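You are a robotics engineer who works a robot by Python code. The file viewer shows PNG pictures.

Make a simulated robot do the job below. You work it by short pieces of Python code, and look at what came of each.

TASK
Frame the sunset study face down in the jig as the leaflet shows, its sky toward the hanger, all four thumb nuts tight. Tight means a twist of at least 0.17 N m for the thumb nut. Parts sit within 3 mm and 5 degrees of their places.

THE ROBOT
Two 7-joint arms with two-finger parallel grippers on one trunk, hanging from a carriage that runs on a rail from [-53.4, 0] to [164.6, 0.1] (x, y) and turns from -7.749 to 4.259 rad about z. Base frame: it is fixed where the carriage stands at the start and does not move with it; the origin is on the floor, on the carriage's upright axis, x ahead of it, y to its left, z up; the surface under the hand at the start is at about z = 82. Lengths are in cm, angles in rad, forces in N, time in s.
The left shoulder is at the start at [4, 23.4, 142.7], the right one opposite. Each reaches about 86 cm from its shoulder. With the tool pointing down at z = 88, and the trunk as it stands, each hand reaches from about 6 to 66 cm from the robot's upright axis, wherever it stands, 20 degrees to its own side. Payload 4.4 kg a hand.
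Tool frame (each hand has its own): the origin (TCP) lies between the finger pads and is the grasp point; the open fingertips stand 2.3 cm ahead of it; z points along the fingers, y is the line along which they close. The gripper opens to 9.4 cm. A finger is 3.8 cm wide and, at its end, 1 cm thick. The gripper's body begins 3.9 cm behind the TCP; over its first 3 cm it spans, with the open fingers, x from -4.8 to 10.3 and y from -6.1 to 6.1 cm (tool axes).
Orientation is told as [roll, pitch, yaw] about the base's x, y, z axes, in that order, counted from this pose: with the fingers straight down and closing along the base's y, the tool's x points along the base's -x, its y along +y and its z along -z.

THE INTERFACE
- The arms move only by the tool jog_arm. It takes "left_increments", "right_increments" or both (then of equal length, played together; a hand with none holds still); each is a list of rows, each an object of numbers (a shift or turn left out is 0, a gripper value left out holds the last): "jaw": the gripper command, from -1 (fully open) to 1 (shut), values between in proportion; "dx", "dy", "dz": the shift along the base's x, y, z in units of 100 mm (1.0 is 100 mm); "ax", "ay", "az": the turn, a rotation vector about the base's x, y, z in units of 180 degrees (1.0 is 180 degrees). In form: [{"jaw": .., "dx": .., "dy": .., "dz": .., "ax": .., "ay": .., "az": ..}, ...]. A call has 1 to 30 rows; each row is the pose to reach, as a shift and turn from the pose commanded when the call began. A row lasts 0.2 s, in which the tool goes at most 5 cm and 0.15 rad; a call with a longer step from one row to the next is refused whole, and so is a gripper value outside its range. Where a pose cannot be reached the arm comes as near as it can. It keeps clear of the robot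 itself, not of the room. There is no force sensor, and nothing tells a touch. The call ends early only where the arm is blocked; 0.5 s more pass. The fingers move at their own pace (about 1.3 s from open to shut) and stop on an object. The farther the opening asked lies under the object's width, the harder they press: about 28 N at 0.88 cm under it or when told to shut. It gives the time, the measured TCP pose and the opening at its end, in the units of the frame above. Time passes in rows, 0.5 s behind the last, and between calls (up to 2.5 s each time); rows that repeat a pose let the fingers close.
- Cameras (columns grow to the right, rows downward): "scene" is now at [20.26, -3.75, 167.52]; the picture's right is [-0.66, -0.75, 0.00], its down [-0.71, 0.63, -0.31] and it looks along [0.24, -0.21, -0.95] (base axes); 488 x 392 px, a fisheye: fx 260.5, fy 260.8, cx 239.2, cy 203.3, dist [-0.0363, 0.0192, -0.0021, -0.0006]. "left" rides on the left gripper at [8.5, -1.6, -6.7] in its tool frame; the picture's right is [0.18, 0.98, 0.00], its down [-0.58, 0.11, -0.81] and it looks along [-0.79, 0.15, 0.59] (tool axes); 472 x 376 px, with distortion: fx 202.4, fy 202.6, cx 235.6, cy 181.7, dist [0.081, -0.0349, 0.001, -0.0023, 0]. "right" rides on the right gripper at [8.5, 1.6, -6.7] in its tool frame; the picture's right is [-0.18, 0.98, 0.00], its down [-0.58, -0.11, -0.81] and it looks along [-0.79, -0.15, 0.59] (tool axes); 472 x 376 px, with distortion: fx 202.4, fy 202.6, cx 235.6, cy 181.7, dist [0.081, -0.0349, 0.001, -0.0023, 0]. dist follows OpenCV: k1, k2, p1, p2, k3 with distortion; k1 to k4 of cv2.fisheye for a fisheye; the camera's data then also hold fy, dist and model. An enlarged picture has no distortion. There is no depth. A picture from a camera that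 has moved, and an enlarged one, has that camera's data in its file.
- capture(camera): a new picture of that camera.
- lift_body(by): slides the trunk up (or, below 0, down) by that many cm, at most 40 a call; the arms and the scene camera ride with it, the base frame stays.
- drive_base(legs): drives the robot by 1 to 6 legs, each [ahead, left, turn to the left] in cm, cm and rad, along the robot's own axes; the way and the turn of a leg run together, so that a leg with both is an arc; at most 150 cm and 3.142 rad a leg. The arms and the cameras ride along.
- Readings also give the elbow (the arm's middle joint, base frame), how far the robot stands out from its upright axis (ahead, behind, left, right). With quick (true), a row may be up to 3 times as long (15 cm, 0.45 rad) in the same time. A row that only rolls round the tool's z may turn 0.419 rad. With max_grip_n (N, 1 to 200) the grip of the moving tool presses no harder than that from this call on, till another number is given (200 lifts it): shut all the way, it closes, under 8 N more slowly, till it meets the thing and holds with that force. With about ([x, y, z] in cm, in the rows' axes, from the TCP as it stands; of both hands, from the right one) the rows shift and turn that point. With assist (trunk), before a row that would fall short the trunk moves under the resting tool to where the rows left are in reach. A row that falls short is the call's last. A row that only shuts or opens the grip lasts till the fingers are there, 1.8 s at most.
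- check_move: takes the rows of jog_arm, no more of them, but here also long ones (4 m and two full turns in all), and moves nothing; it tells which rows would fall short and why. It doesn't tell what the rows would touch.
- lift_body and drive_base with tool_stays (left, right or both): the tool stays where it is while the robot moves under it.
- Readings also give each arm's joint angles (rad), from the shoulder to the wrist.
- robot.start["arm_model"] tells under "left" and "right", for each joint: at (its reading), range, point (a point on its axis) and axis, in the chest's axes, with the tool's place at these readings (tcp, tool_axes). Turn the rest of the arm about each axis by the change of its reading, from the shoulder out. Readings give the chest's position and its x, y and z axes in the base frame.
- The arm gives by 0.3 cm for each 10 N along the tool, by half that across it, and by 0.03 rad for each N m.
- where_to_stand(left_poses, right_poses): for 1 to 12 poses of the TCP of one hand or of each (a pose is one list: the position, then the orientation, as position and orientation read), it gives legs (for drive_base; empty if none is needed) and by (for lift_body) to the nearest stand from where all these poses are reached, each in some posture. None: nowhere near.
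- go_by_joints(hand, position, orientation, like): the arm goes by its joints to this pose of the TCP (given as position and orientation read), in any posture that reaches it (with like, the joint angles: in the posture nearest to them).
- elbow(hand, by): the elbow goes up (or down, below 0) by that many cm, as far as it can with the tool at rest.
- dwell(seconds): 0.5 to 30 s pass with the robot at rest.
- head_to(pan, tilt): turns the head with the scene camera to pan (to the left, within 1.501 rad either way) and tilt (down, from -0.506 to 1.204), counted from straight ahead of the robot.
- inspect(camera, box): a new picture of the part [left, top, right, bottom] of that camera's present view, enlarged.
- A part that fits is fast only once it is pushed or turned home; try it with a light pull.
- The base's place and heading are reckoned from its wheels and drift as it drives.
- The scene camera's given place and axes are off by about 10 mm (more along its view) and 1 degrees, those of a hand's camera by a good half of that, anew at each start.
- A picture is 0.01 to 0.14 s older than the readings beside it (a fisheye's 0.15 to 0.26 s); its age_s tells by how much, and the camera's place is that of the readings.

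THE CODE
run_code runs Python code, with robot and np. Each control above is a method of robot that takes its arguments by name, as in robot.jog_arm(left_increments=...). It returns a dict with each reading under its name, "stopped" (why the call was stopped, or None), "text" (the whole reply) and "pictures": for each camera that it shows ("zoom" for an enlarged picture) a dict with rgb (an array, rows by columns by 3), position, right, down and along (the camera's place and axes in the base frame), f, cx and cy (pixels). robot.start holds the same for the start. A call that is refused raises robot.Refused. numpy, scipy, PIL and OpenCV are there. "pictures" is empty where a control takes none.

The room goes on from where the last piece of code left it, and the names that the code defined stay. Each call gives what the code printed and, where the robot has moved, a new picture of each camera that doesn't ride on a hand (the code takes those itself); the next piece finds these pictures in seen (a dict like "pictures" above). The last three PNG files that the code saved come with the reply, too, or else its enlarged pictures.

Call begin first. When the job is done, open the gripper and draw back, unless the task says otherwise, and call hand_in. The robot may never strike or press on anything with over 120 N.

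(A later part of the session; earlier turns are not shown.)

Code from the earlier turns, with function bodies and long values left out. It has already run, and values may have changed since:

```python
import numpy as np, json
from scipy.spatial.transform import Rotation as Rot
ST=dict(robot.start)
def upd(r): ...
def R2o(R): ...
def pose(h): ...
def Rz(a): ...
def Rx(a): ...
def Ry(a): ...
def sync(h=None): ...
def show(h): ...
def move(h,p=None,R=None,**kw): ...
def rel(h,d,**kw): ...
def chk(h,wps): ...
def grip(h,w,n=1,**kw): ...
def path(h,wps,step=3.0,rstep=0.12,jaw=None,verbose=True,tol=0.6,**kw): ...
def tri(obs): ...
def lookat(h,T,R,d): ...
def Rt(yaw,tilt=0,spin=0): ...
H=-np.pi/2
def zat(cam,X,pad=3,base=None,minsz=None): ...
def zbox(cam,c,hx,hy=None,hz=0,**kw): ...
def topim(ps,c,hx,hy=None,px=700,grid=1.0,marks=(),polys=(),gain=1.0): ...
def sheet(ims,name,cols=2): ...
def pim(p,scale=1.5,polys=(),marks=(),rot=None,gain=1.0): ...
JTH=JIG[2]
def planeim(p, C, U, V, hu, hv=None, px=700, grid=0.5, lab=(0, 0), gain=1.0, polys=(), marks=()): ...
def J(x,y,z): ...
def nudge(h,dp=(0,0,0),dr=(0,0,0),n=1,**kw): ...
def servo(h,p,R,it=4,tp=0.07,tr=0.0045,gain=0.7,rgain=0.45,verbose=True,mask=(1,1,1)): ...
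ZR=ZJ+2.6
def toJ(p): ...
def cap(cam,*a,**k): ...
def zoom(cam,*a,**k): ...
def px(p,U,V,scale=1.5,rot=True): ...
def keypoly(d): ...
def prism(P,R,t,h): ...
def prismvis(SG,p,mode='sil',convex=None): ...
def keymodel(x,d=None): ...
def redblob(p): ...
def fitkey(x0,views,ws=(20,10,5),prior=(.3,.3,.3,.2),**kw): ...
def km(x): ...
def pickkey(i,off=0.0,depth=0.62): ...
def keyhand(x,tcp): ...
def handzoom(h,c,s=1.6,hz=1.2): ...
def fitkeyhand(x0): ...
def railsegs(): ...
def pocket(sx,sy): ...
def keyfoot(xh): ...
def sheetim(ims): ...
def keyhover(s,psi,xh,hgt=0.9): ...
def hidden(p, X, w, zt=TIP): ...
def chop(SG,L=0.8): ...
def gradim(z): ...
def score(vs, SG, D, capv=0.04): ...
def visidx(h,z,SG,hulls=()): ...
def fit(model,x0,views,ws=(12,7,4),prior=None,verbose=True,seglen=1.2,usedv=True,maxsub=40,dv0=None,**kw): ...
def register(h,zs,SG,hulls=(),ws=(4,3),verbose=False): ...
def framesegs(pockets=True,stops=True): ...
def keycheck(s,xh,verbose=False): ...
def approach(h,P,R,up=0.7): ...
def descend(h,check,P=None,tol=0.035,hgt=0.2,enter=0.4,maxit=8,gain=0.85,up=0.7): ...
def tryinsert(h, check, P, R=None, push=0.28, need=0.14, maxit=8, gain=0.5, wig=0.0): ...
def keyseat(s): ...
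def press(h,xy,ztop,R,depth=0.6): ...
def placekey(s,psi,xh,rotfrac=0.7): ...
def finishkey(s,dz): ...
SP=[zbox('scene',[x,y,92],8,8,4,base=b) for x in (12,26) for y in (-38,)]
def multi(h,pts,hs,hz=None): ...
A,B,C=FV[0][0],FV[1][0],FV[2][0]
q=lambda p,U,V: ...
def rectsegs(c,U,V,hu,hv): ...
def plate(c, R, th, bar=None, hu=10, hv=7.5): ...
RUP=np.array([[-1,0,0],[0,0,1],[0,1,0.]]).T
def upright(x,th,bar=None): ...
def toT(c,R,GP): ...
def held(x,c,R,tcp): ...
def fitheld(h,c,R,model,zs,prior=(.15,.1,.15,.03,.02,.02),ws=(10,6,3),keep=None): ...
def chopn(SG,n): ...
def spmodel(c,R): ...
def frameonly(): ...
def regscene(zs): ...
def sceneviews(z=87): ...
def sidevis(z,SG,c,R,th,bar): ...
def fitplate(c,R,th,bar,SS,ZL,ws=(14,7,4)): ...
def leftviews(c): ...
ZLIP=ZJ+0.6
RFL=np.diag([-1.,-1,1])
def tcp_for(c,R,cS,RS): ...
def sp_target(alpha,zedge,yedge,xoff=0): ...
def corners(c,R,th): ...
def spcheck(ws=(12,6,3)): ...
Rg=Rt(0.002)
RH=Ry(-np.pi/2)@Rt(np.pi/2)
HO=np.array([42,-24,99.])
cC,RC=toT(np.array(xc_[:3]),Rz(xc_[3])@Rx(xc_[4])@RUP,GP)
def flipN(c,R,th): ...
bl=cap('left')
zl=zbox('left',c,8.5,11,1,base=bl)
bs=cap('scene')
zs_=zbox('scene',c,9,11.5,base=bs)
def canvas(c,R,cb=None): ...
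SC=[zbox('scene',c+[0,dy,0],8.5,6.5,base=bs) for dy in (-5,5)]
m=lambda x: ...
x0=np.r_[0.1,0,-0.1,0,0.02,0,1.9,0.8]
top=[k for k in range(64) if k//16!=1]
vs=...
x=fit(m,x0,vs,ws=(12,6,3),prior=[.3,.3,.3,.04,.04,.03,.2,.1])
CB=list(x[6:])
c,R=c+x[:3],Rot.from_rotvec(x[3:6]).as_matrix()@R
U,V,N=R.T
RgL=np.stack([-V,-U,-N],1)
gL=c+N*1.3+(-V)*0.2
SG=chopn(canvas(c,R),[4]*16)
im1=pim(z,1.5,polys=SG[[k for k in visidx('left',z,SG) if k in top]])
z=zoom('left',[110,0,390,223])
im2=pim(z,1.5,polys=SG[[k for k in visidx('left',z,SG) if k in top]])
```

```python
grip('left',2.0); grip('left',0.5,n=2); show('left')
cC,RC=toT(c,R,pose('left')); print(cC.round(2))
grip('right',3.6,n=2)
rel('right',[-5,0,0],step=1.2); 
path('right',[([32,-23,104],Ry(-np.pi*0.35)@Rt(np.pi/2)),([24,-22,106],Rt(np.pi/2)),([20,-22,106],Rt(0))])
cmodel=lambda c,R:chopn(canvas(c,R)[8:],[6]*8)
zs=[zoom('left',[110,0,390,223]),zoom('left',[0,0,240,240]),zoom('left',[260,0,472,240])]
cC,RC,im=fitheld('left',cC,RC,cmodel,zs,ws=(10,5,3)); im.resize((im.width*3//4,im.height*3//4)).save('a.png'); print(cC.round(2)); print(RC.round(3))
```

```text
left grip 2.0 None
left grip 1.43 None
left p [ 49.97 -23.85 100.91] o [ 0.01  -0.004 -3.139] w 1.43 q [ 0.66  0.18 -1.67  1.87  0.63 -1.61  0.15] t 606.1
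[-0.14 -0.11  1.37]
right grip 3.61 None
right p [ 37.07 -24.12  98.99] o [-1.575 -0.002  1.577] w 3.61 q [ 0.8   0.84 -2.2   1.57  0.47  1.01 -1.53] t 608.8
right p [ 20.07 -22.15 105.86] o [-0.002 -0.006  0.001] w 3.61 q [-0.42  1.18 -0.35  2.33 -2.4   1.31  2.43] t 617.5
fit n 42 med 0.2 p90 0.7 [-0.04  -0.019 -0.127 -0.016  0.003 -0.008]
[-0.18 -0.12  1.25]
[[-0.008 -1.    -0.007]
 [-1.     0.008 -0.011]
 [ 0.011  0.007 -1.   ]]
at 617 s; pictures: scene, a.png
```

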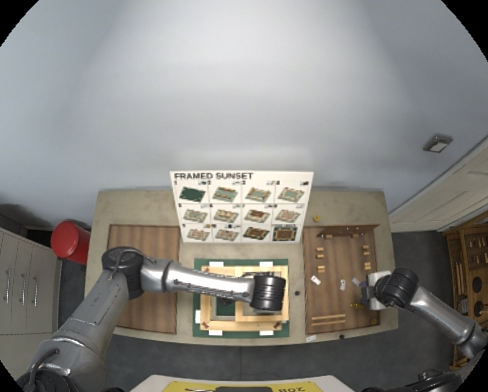

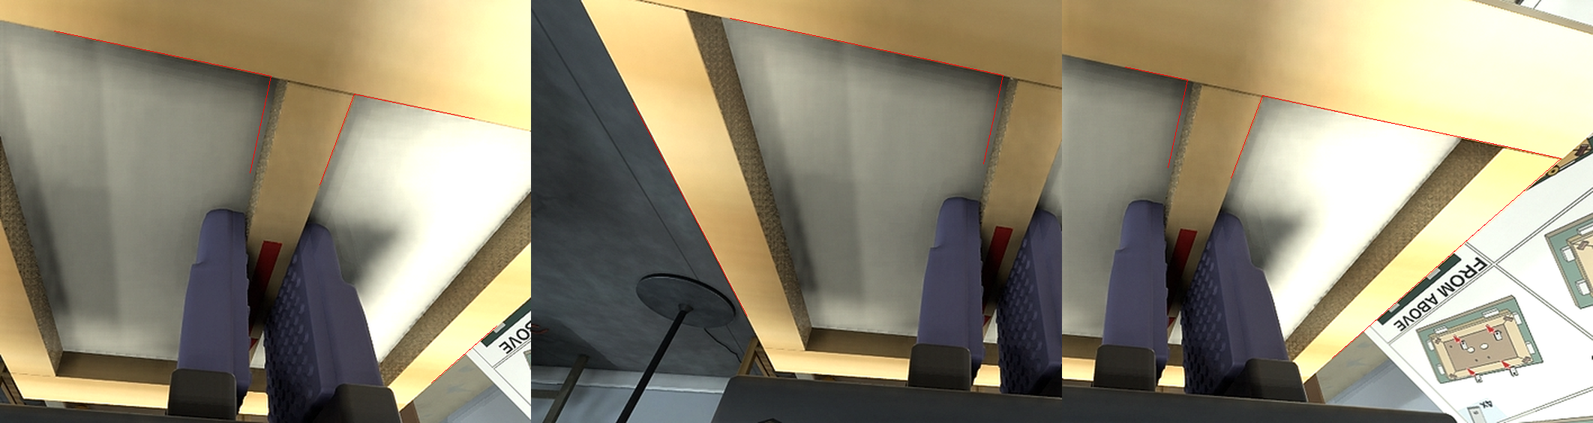

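```python
print(CB,[ (z['f'],z['cx'],z['cy']) for z in zs]); show('left')
c2,R2=held(np.zeros(6),cC,RC,pose('left'))
z=zoom('left',[110,0,390,223]); bs=cap('scene'); zs_=zbox('scene',c2,9,11.5,base=bs); br=cap('right'); zr=zbox('right',c2,9,11.5,4,base=br)
SG=cmodel(c2,R2)
sheet([pim(z,1.7,polys=SG[visidx('left',z,SG)]),pim(zs_,1.5,polys=canvas(c2,R2)),pim(br,1.7,rot=True),pim(zr,1.7,polys=canvas(c2,R2),rot=True)],'a.png')
```

```text
[np.float64(1.9770721530706612), np.float64(0.7776895807460926)] [(351.8, 211.5, 304.2), (323.0, 392.4, 283.9), (318.8, 84.6, 285.2)]
left p [ 49.95 -23.65 100.76] o [ 0.01  -0.004 -3.138] w 1.23 q [ 0.66  0.18 -1.67  1.88  0.63 -1.61  0.16] t 617.5
at 617 s; pictures: a.png
```

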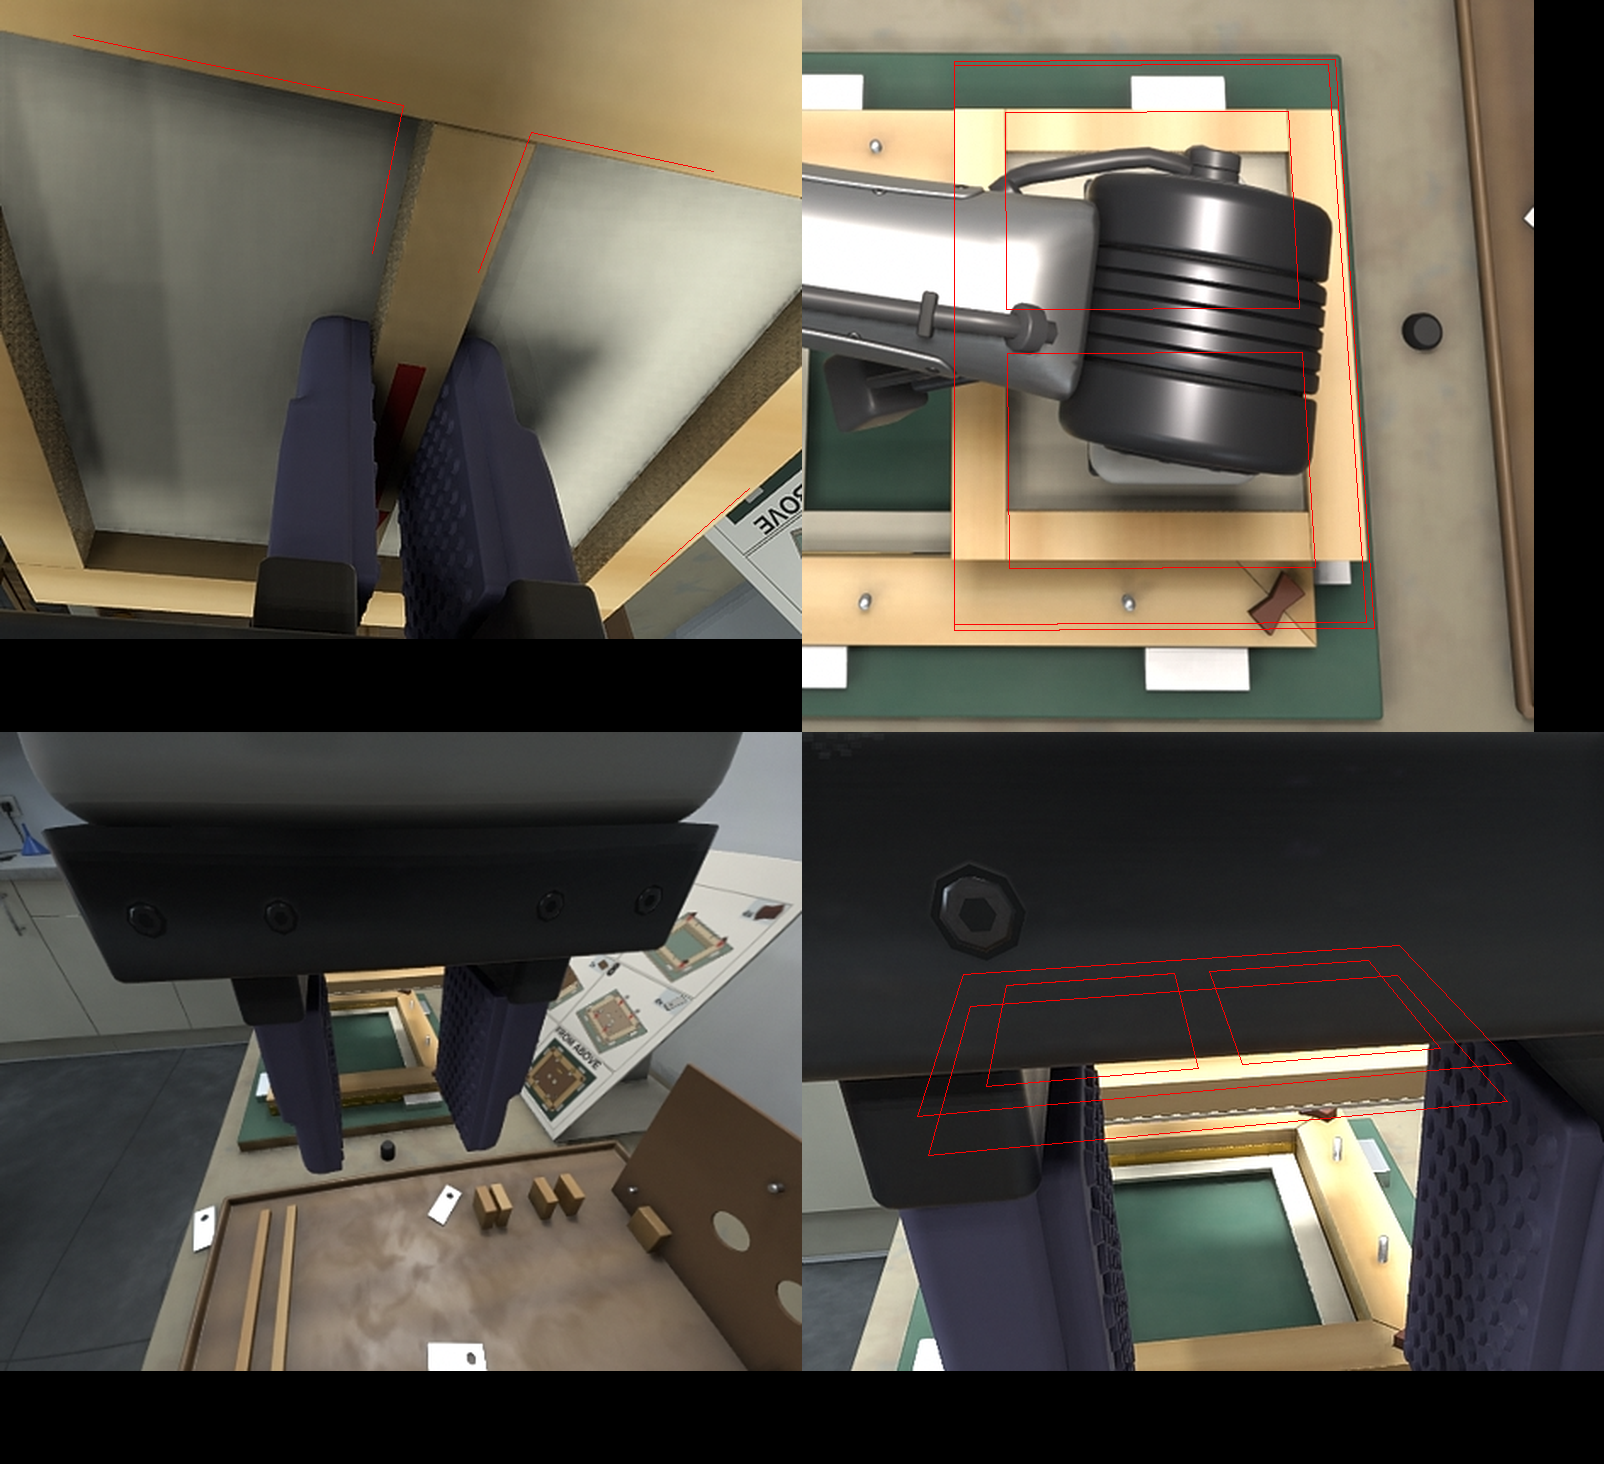

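```python
cC=np.array([-0.15,0,1.35]); RC=np.array([[0,-1,0],[-1,0,0],[0,0,-1.]])
FC=np.array([0.005,-0.005])
Rfl=Rz(JTH)@RFL
t,Q=tcp_for(J(*FC,ZR+1.4+0.45),Rfl,cC,RC); print(t,R2o(Q))
path('left',[([55.6,-22.3,96],Rt(-0.75*np.pi)),(t+[0,0,3],Q)],step=2,rstep=0.1); move('left',t,Q,step=1); servo('left',t,Q,it=2,gain=0.5)
r=upd(robot.jog_arm(left_increments=[dict(dx=0.0)]*3,max_grip_n=10)); print(ST['left_grip_width'])
upd(robot.dwell(seconds=2)); print(ST['left_grip_width'])
SS=sceneviews(); c2,R2=held(np.zeros(6),cC,RC,pose('left'))
topim(SS,J(0,0,c2[2]),14,11.5,px=1200,grid=0,polys=canvas(c2,R2)[[0,1,2,3,8,9,10,11,12,13,14,15]]).save('a.png')
```

```text
[ 55.65768206 -22.20390301  89.73      ] [ 0.          0.         -1.56847165]
left p [ 55.58 -22.35  92.81] o [ 0.006  0.003 -1.568] w 1.23 q [ 0.21  0.28 -1.29  1.79  0.28 -1.58  1.3 ] t 621.0
left p [ 55.57 -22.33  89.81] o [ 0.005  0.004 -1.571] w 1.23 q [ 0.21  0.27 -1.31  1.69  0.28 -1.49  1.28] t 622.0
left at [ 55.51 -22.21  89.81] err [ 0.15  0.01 -0.08] [0.005  0.004  0.0025] bias [ 0.24  0.08 -0.07]
1.25
1.28
at 626 s; pictures: scene, a.png
```

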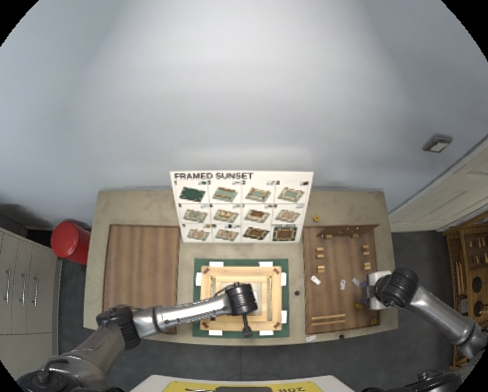

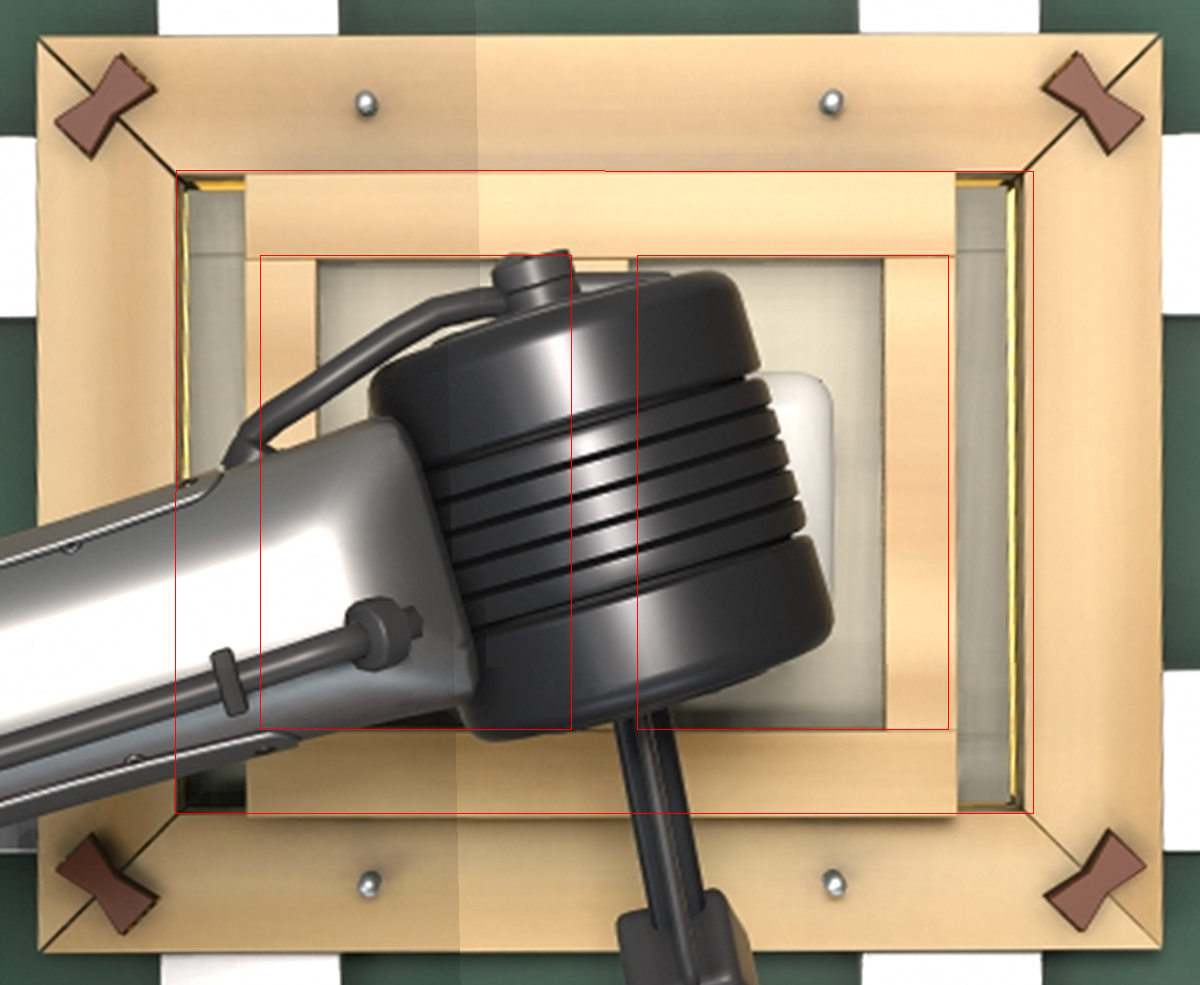

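```python
r=upd(robot.jog_arm(left_increments=[dict(dx=0.0)]*3,max_grip_n=6))
for k in range(3): upd(robot.dwell(seconds=2)); print(ST['left_grip_width'])
def cvcheck():
    SS=sceneviews(); c2,R2=held(np.zeros(6),cC,RC,pose('left'))
    def m(x):
        R=Rz(x[2])@Rfl; cc=np.array([x[0],x[1],c2[2]]); return chopn(canvas(np.zeros(3),np.eye(3))[[0,1,2,3,8,9,10,11,12,13,14,15]],[4]*12)*[x[3],1,1]@R.T+cc
    x=fit(m,[c2[0],c2[1],0,min(1,ST['left_grip_width']/1.55)],SS,ws=(24,10,5),prior=[.3,.3,.02,.05],usedv=False)
    print('centre',(toJ(x)-FC).round(3),'yaw',x[2].round(4),'len',(20*x[3]).round(2),'ztop',c2[2].round(2))
    topim(SS,J(0,0,c2[2]),14,11.5,px=1200,grid=0,polys=m(x)).save('a.png'); return x
x=cvcheck()
```

```text
1.36
1.36
1.36
fit n 116 med 0.52 p90 1.08 [ 55.64  -22.295   0.      0.866]
centre [-0.017  0.059] yaw 0.0002 len 17.32 ztop 88.48
at 633 s; pictures: scene, a.png
```

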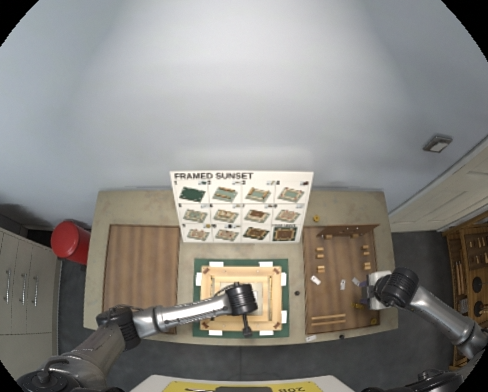

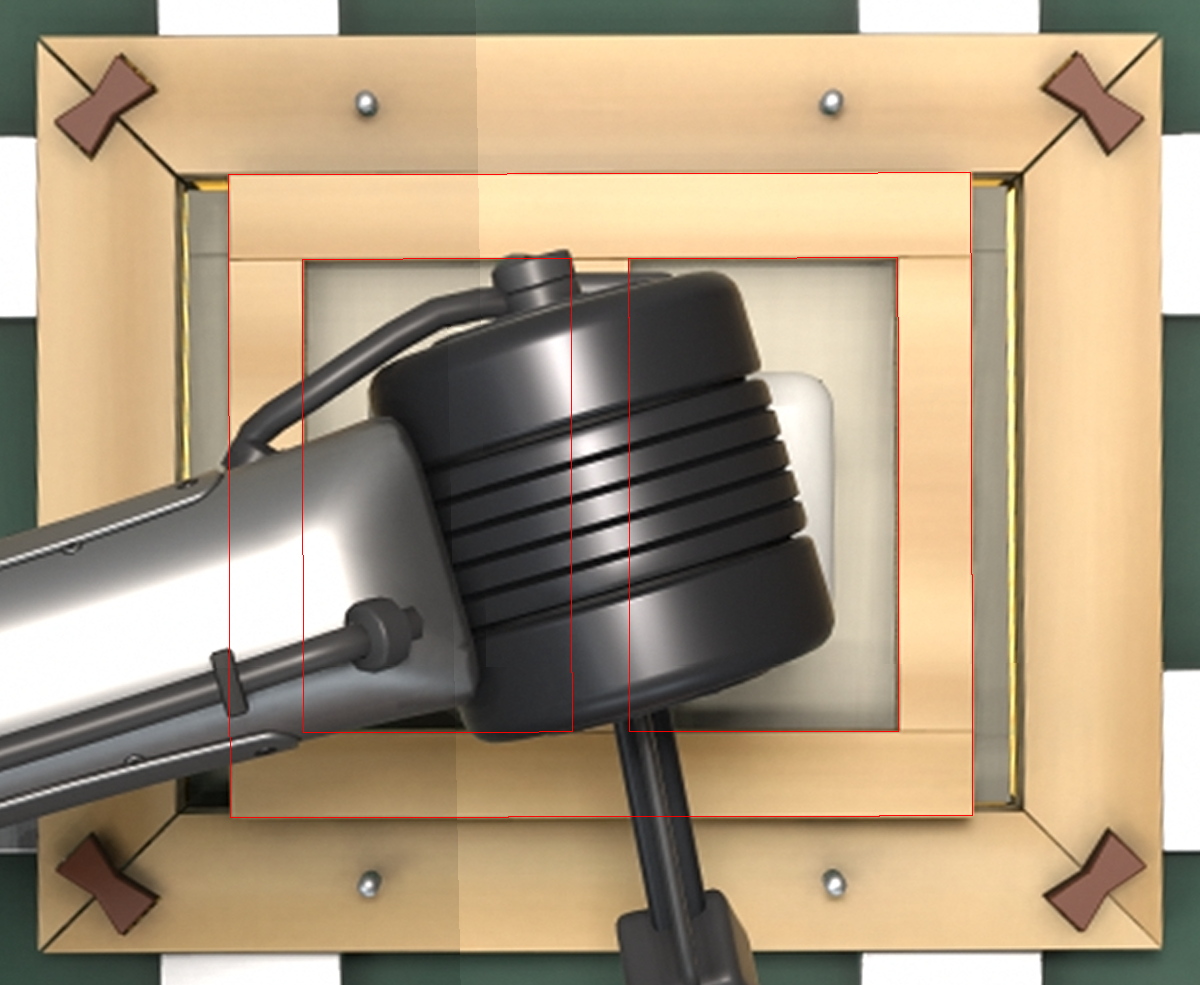

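```python
z0=zoom('left',[110,0,390,223])
nudge('left',[0,-0.05,-0.35],n=2); x=cvcheck()
e=FC-toJ(x)
if np.abs(e).max()>0.07:
    nudge('left',[e[0]*0.6,e[1]*0.6,0]); x=cvcheck()
nudge('left',[0,0,-0.65],n=4); show('left'); x=cvcheck()
z1=zoom('left',[110,0,390,223]); sheet([pim(z0,1.5),pim(z1,1.5)],'b.png')
```

```text
fit n 119 med 0.57 p90 1.37 [ 55.634 -22.297  -0.001   0.867]
centre [-0.024  0.056] yaw -0.0006 len 17.33 ztop 88.21
left p [ 55.7  -22.2   88.85] o [-0.002 -0.006 -1.571] w 1.36 q [ 0.2   0.27 -1.31  1.66  0.26 -1.45  1.28] t 634.6
fit n 121 med 0.49 p90 1.28 [ 55.762 -22.413   0.      0.866]
centre [ 0.104 -0.059] yaw 0.0005 len 17.32 ztop 87.5
at 635 s; pictures: scene, a.png, b.png
```

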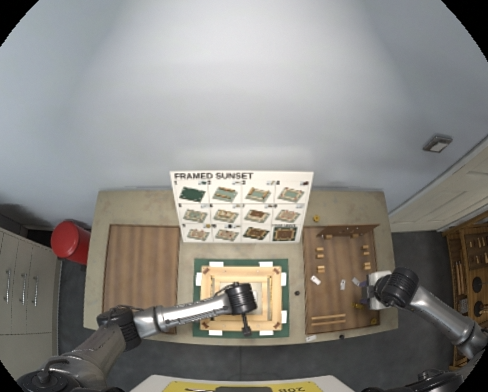

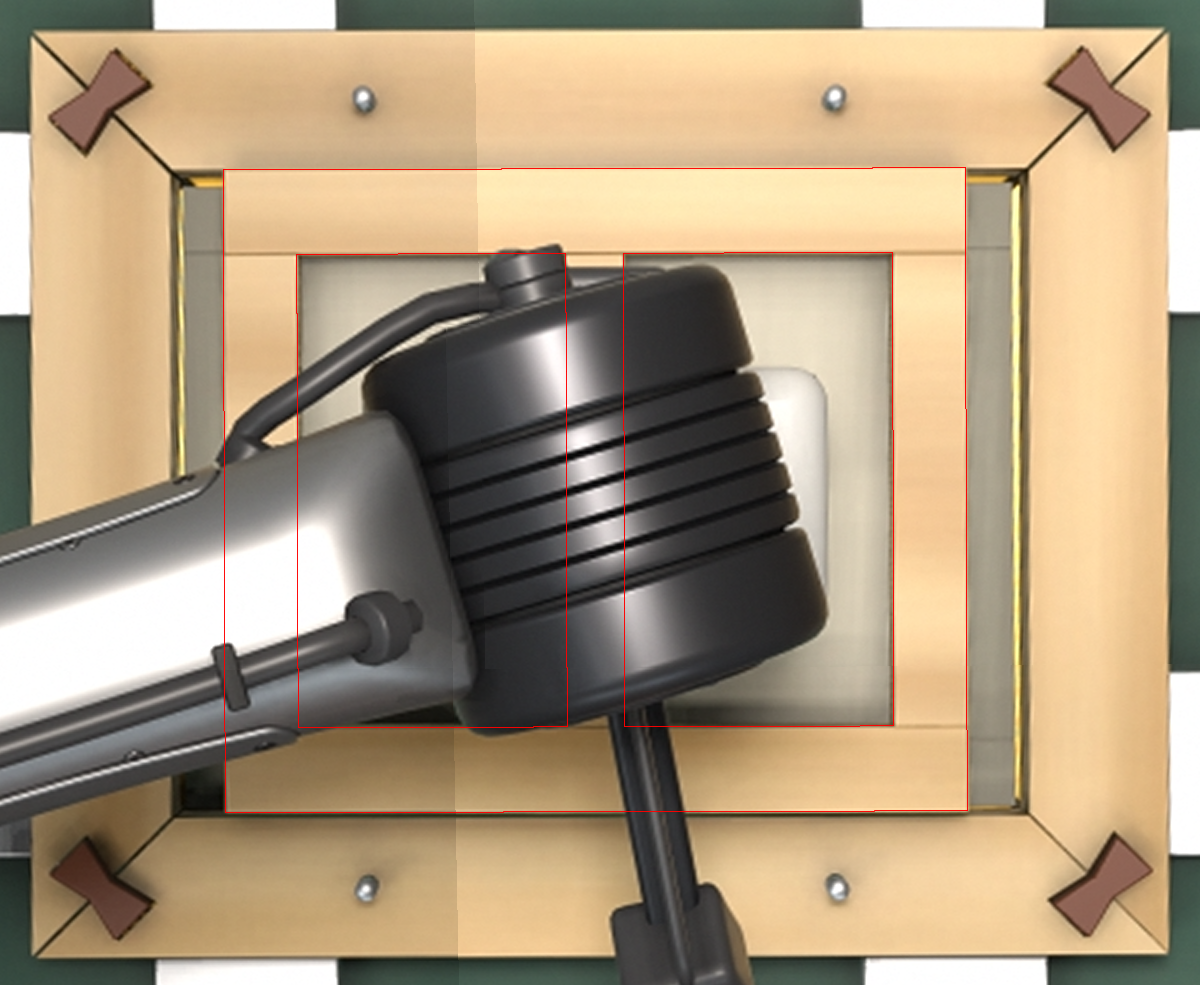

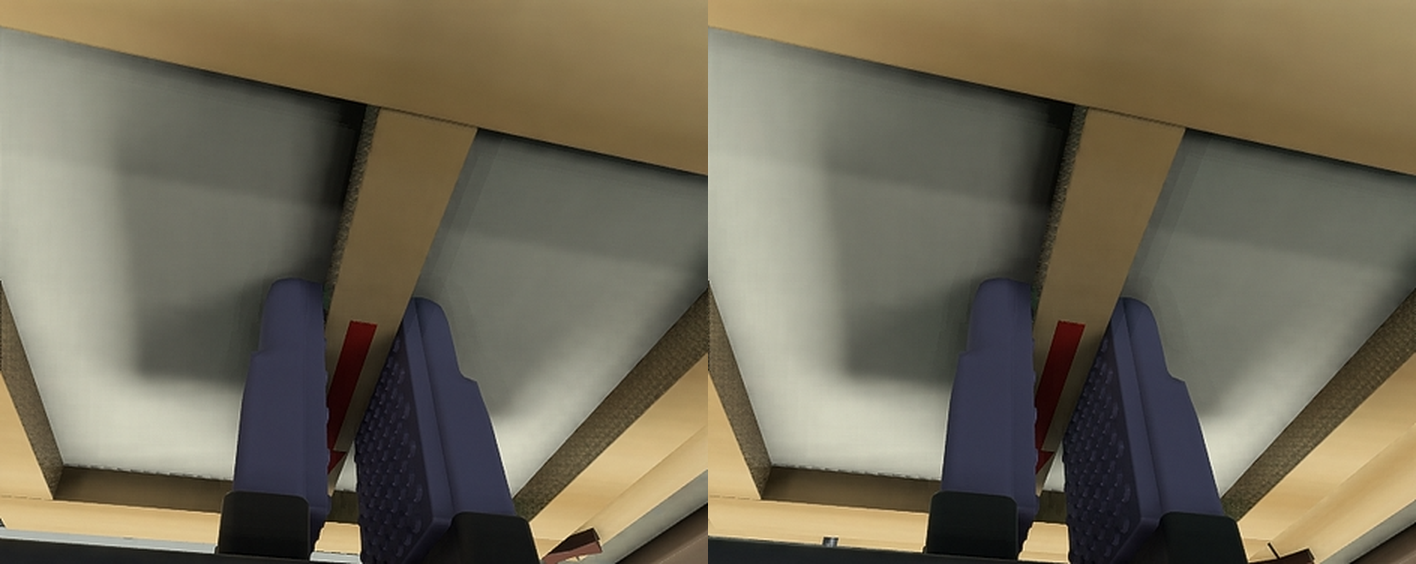

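```python
nudge('left',[-0.06,0.02,-0.6],n=3); nudge('left',[0,0,-0.7],n=4); show('left')
z1=zoom('left',[110,0,390,223])
grip('left',3.0,n=3,max_grip_n=200)
rel('left',[0,0,6],step=1.5)
path('left',[([76,-21,97],Rt(-np.pi,0.3))]); upd(robot.dwell(seconds=3)); grip('left',9.42)
SS=sceneviews(); ZL=leftviews(None)
cv_=J(*FC,ZLIP+1.7)
topim(SS,cv_,14,11.5,px=1200,grid=0,polys=canvas(cv_,Rfl)[[0,1,2,3,8,9,10,11,12,13,14,15]]).save('a.png')
sheet([pim(z1,1.5),pim(ZL[0],2.2,polys=canvas(cv_,Rfl)[8:],rot=True)],'b.png')
```

```text
left p [ 55.78 -22.3   87.46] o [-0.002 -0.006 -1.571] w 1.36 q [ 0.2   0.26 -1.31  1.61  0.26 -1.41  1.27] t 636.6
left grip 2.96 None
left p [ 55.55 -22.36  93.61] o [-0.002 -0.006 -1.569] w 2.96 q [ 0.22  0.29 -1.29  1.81  0.28 -1.59  1.3 ] t 639.1
left p [ 75.87 -21.07  97.01] o [ 0.004 -0.305  3.138] w 2.96 q [ 0.59  1.   -1.74  2.14  0.53 -0.84 -0.14] t 642.3
left grip 9.38 None
at 647 s; pictures: scene, a.png
```

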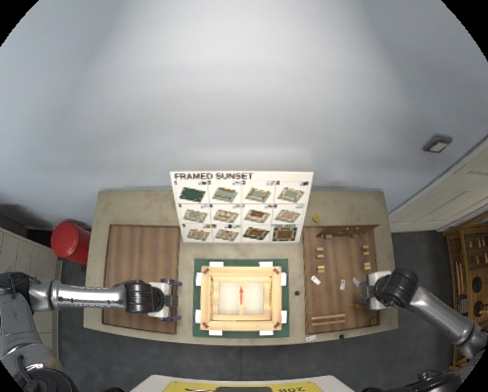

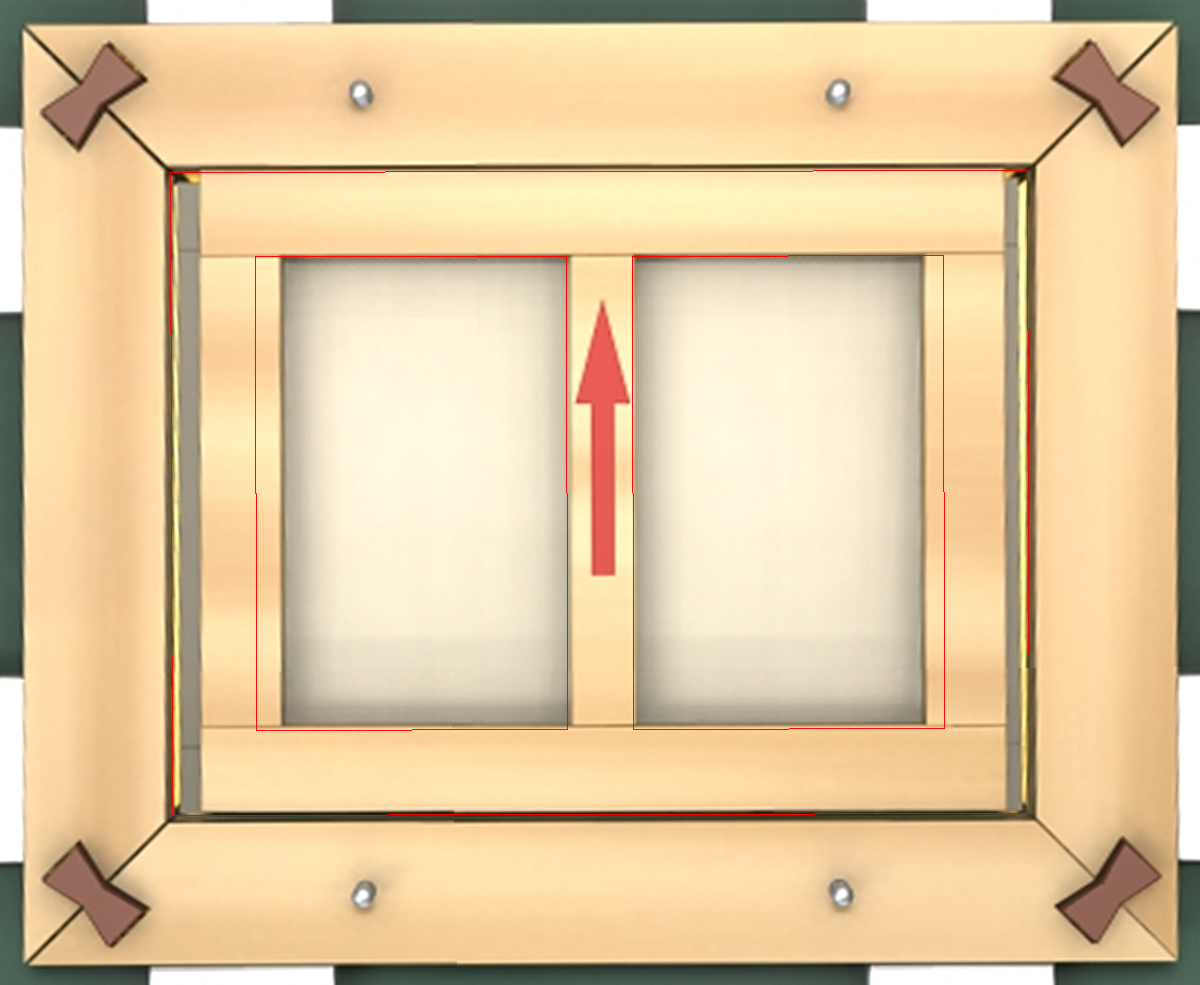

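```python
def cvlen(z=ZLIP+1.7,s0=0.94):
    SS=sceneviews()
    def m(x):
        R=Rz(x[2])@Rfl; cc=np.array([x[0],x[1],z]); return chopn(canvas(np.zeros(3),np.eye(3))[[1,3,8,9,10,11,12,13,14,15]],[4]*10)*[x[3],x[4],1]@R.T+cc
    x=fit(m,[*J(*FC,0)[:2],0,s0,1],SS,ws=(14,8,5),prior=[.3,.3,.02,.05,.02],usedv=False,verbose=False)
    print(ST['clock'],'centre',(toJ(x)-FC).round(3),'yaw',x[2].round(4),'len',(20*x[3]).round(2),'wid',(15*x[4]).round(2)); return x,SS,m
x,SS,m=cvlen()
for k in range(3):
    upd(robot.dwell(seconds=20)); x,SS,m=cvlen(s0=x[3])
topim(SS,cv_,14,11.5,px=1000,grid=0).save('a.png')
pim(leftviews(None)[0],2.5,polys=canvas(cv_,Rfl)[8:],rot=True).save('b.png')
```

```text
646.6 centre [-0.058 -0.073] yaw 0.0008 len 18.76 wid 14.99
666.6 centre [-0.059 -0.074] yaw 0.0008 len 18.76 wid 14.99
686.6 centre [-0.058 -0.073] yaw 0.0008 len 18.76 wid 14.99
706.6 centre [-0.058 -0.074] yaw 0.0008 len 18.76 wid 14.99
at 707 s; pictures: scene, a.png, b.png
```

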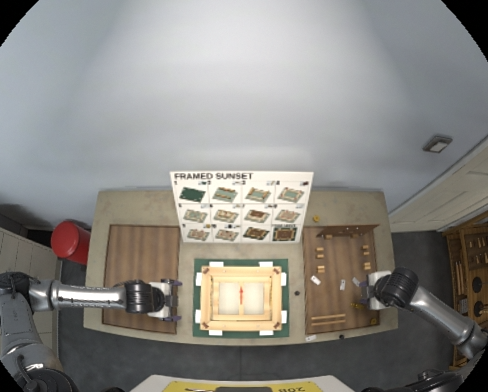

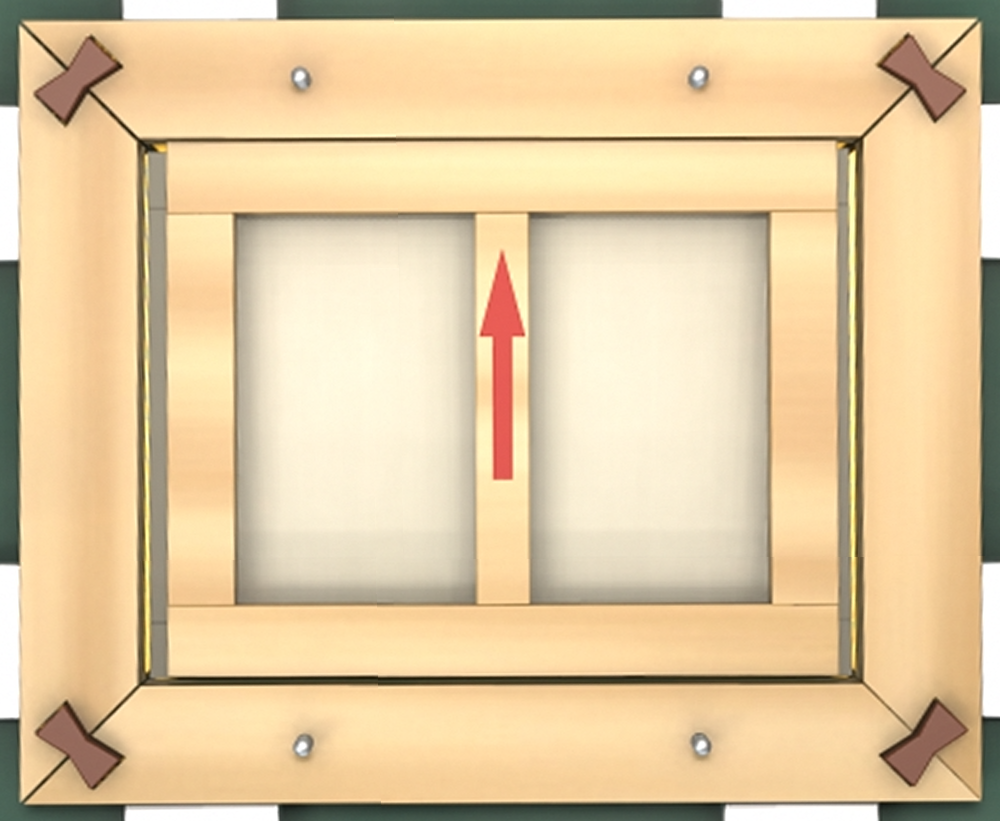

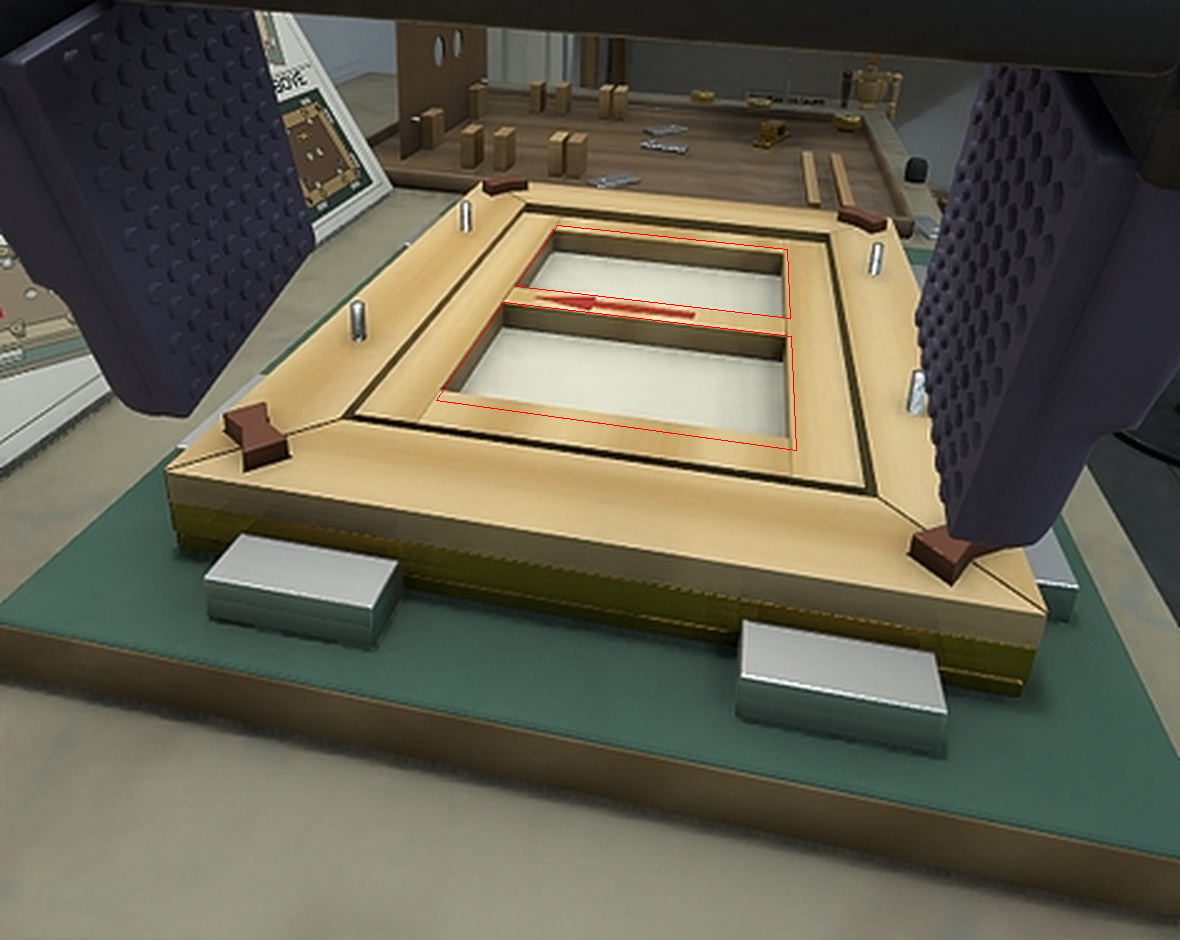

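```python
grip('right',9.42)
r=upd(robot.go_by_joints(hand='right',position=[20,-22,106],orientation=[0,0,0],like=[0.24,1.22,-0.97,2.3,0.83,-1.28,-0.59])); sync('right'); show('right')
BV=[]
for yaw,tilt in ((H+0.55,0.3),(H-0.3,0.45)):
    Rv=Rt(yaw,tilt); p=lookat('right',[18.1,-44.4,91],Rv,25); print(p.round(1))
    move('right',p,Rv,verbose=False); upd(robot.dwell(seconds=0.5)); b=cap('right')
    BV.append([zat('right',[[8,-44.4,82.6],[28,-44.4,82.6],[8,-44.4,97.6],[28,-44.4,97.6]],base=b),zbox('right',[18.1,-44,95],3,1,1,base=b),zbox('right',[26.1,-44,85.6],1.5,1,1,base=b),zbox('right',[10.1,-44,85.6],1.5,1,1,base=b)])
xb0=[18.08,-44.36,90.06,0.002,0]
sheet([pim(p,1.0,rot=True,polys=upright(xb0,0.3)) for v in BV for p in v],'a.png',4)
```

```text
right grip 9.39 None
right p [ 19.99 -22.03 105.99] o [0.    0.    0.003] w 9.39 q [ 0.1   1.37 -1.    2.33  0.74 -1.14 -0.5 ] t 712.8
[ 14.8 -38.  105.1]
[ 21.3 -35.8 103.8]
at 718 s; pictures: scene, a.png
```

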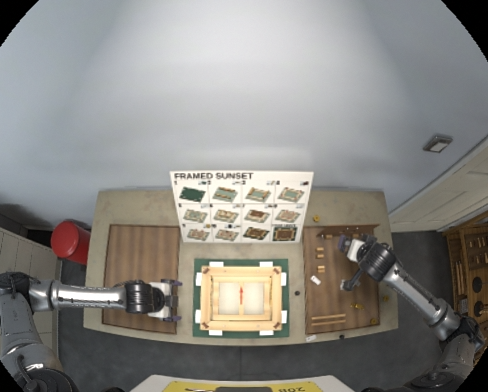

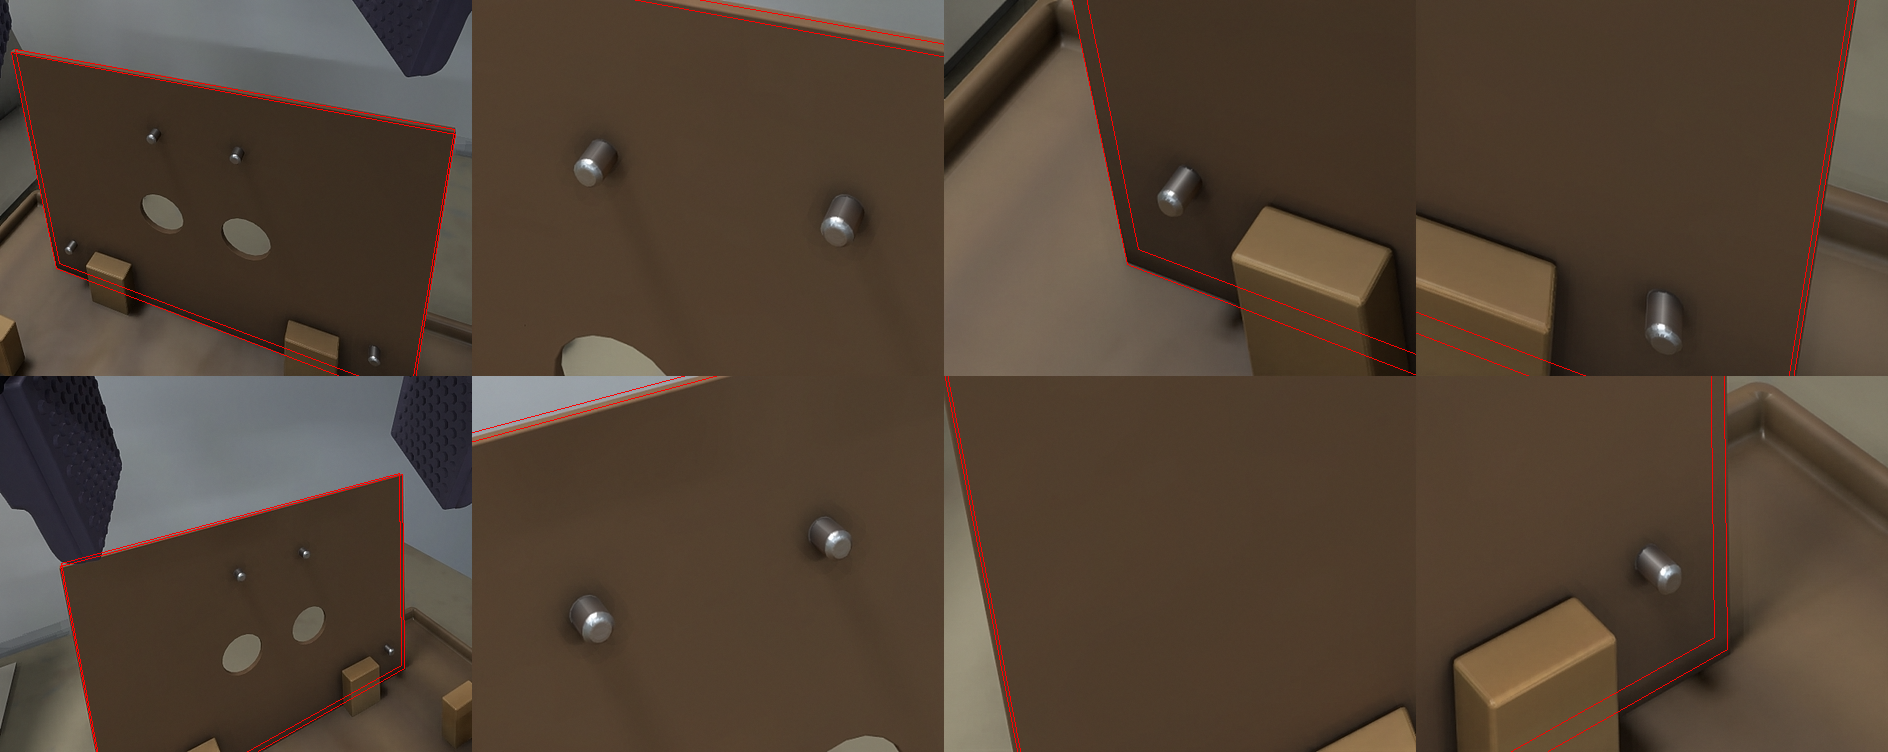

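```python
xb_=fit(lambda x:upright(x,x[5]),xb0+[0.3],[(BV[0][0],[0,1,3,6]),(BV[1][0],[0,3,6]),(BV[0][1],[2,6]),(BV[1][1],[2,6]),(BV[1][3],[0]),(BV[0][2],[0]),(C,[2,6])]+[(p,[2,6]) for p in SP],ws=(8,4,3),prior=[.2,.2,.2,.01,.02,.02],seglen=2)
cb=np.array(xb_[:3]); Rb=Rz(xb_[3])@Rx(xb_[4])@RUP
for a,b_ in [((BV[0][1],589-472,174),(BV[1][1],599-472,629-376)),((BV[0][1],837-472,235),(BV[1][1],838-472,548-376)),((BV[0][3],1667-1416,341),(BV[1][3],1669-1416,582-376))]:
    X,e=tri([px(*a,1.0),px(*b_,1.0)]); print(X.round(2),e,(Rb.T@(X-cb)).round(2))
planeim(BV[1][0],cb,Rb[:,0],Rb[:,1],10.5,8,px=1260,grid=1,gain=2).save('a.png')
RB=Rx(-np.pi/2)@Rt(np.pi/2); print(RB.round(2))
g=np.array([18.08,-44.36+2.2,95.45])
chk('right',[([19,-28,106],Rt(0)),([18.1,-28,104],Rt(np.pi/2)),([18.1,-30,100],Rx(-np.pi/4)@Rt(np.pi/2)),(g+[0,6,0],RB),(g,RB),(g+[0,0,5],RB),([20,-33,104],RB),([24,-29,105],Rx(-np.pi/4)@Rt(np.pi/2)),([30,-28,102],Rt(np.pi/2)),([55.6,-27.7,88.7],Rt(np.pi/2))])
```

```text
fit n 90 med 0.23 p90 0.63 [ 18.079 -44.416  89.968   0.003  -0.006   0.269]
[ 20.08 -43.85  94.62] [0.031, 0.031] [-2.    4.66  0.53]
[ 16.1  -43.86  94.59] [0.025, 0.025] [1.98 4.63 0.53]
[  9.78 -43.96  85.14] [0.008, 0.008] [ 8.3  -4.83  0.51]
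[[-0. -1.  0.]
 [-0.  0. -1.]
 [ 1. -0. -0.]]
right hand would fall short: row 10 (row 10: the arm would meet the robot's body; short by 22.8 cm and 0.0 rad; another posture of the arm reaches the last pose; with assist the robot looks for a place from which the rows are in reach)
at 718 s; pictures: scene, a.png
```

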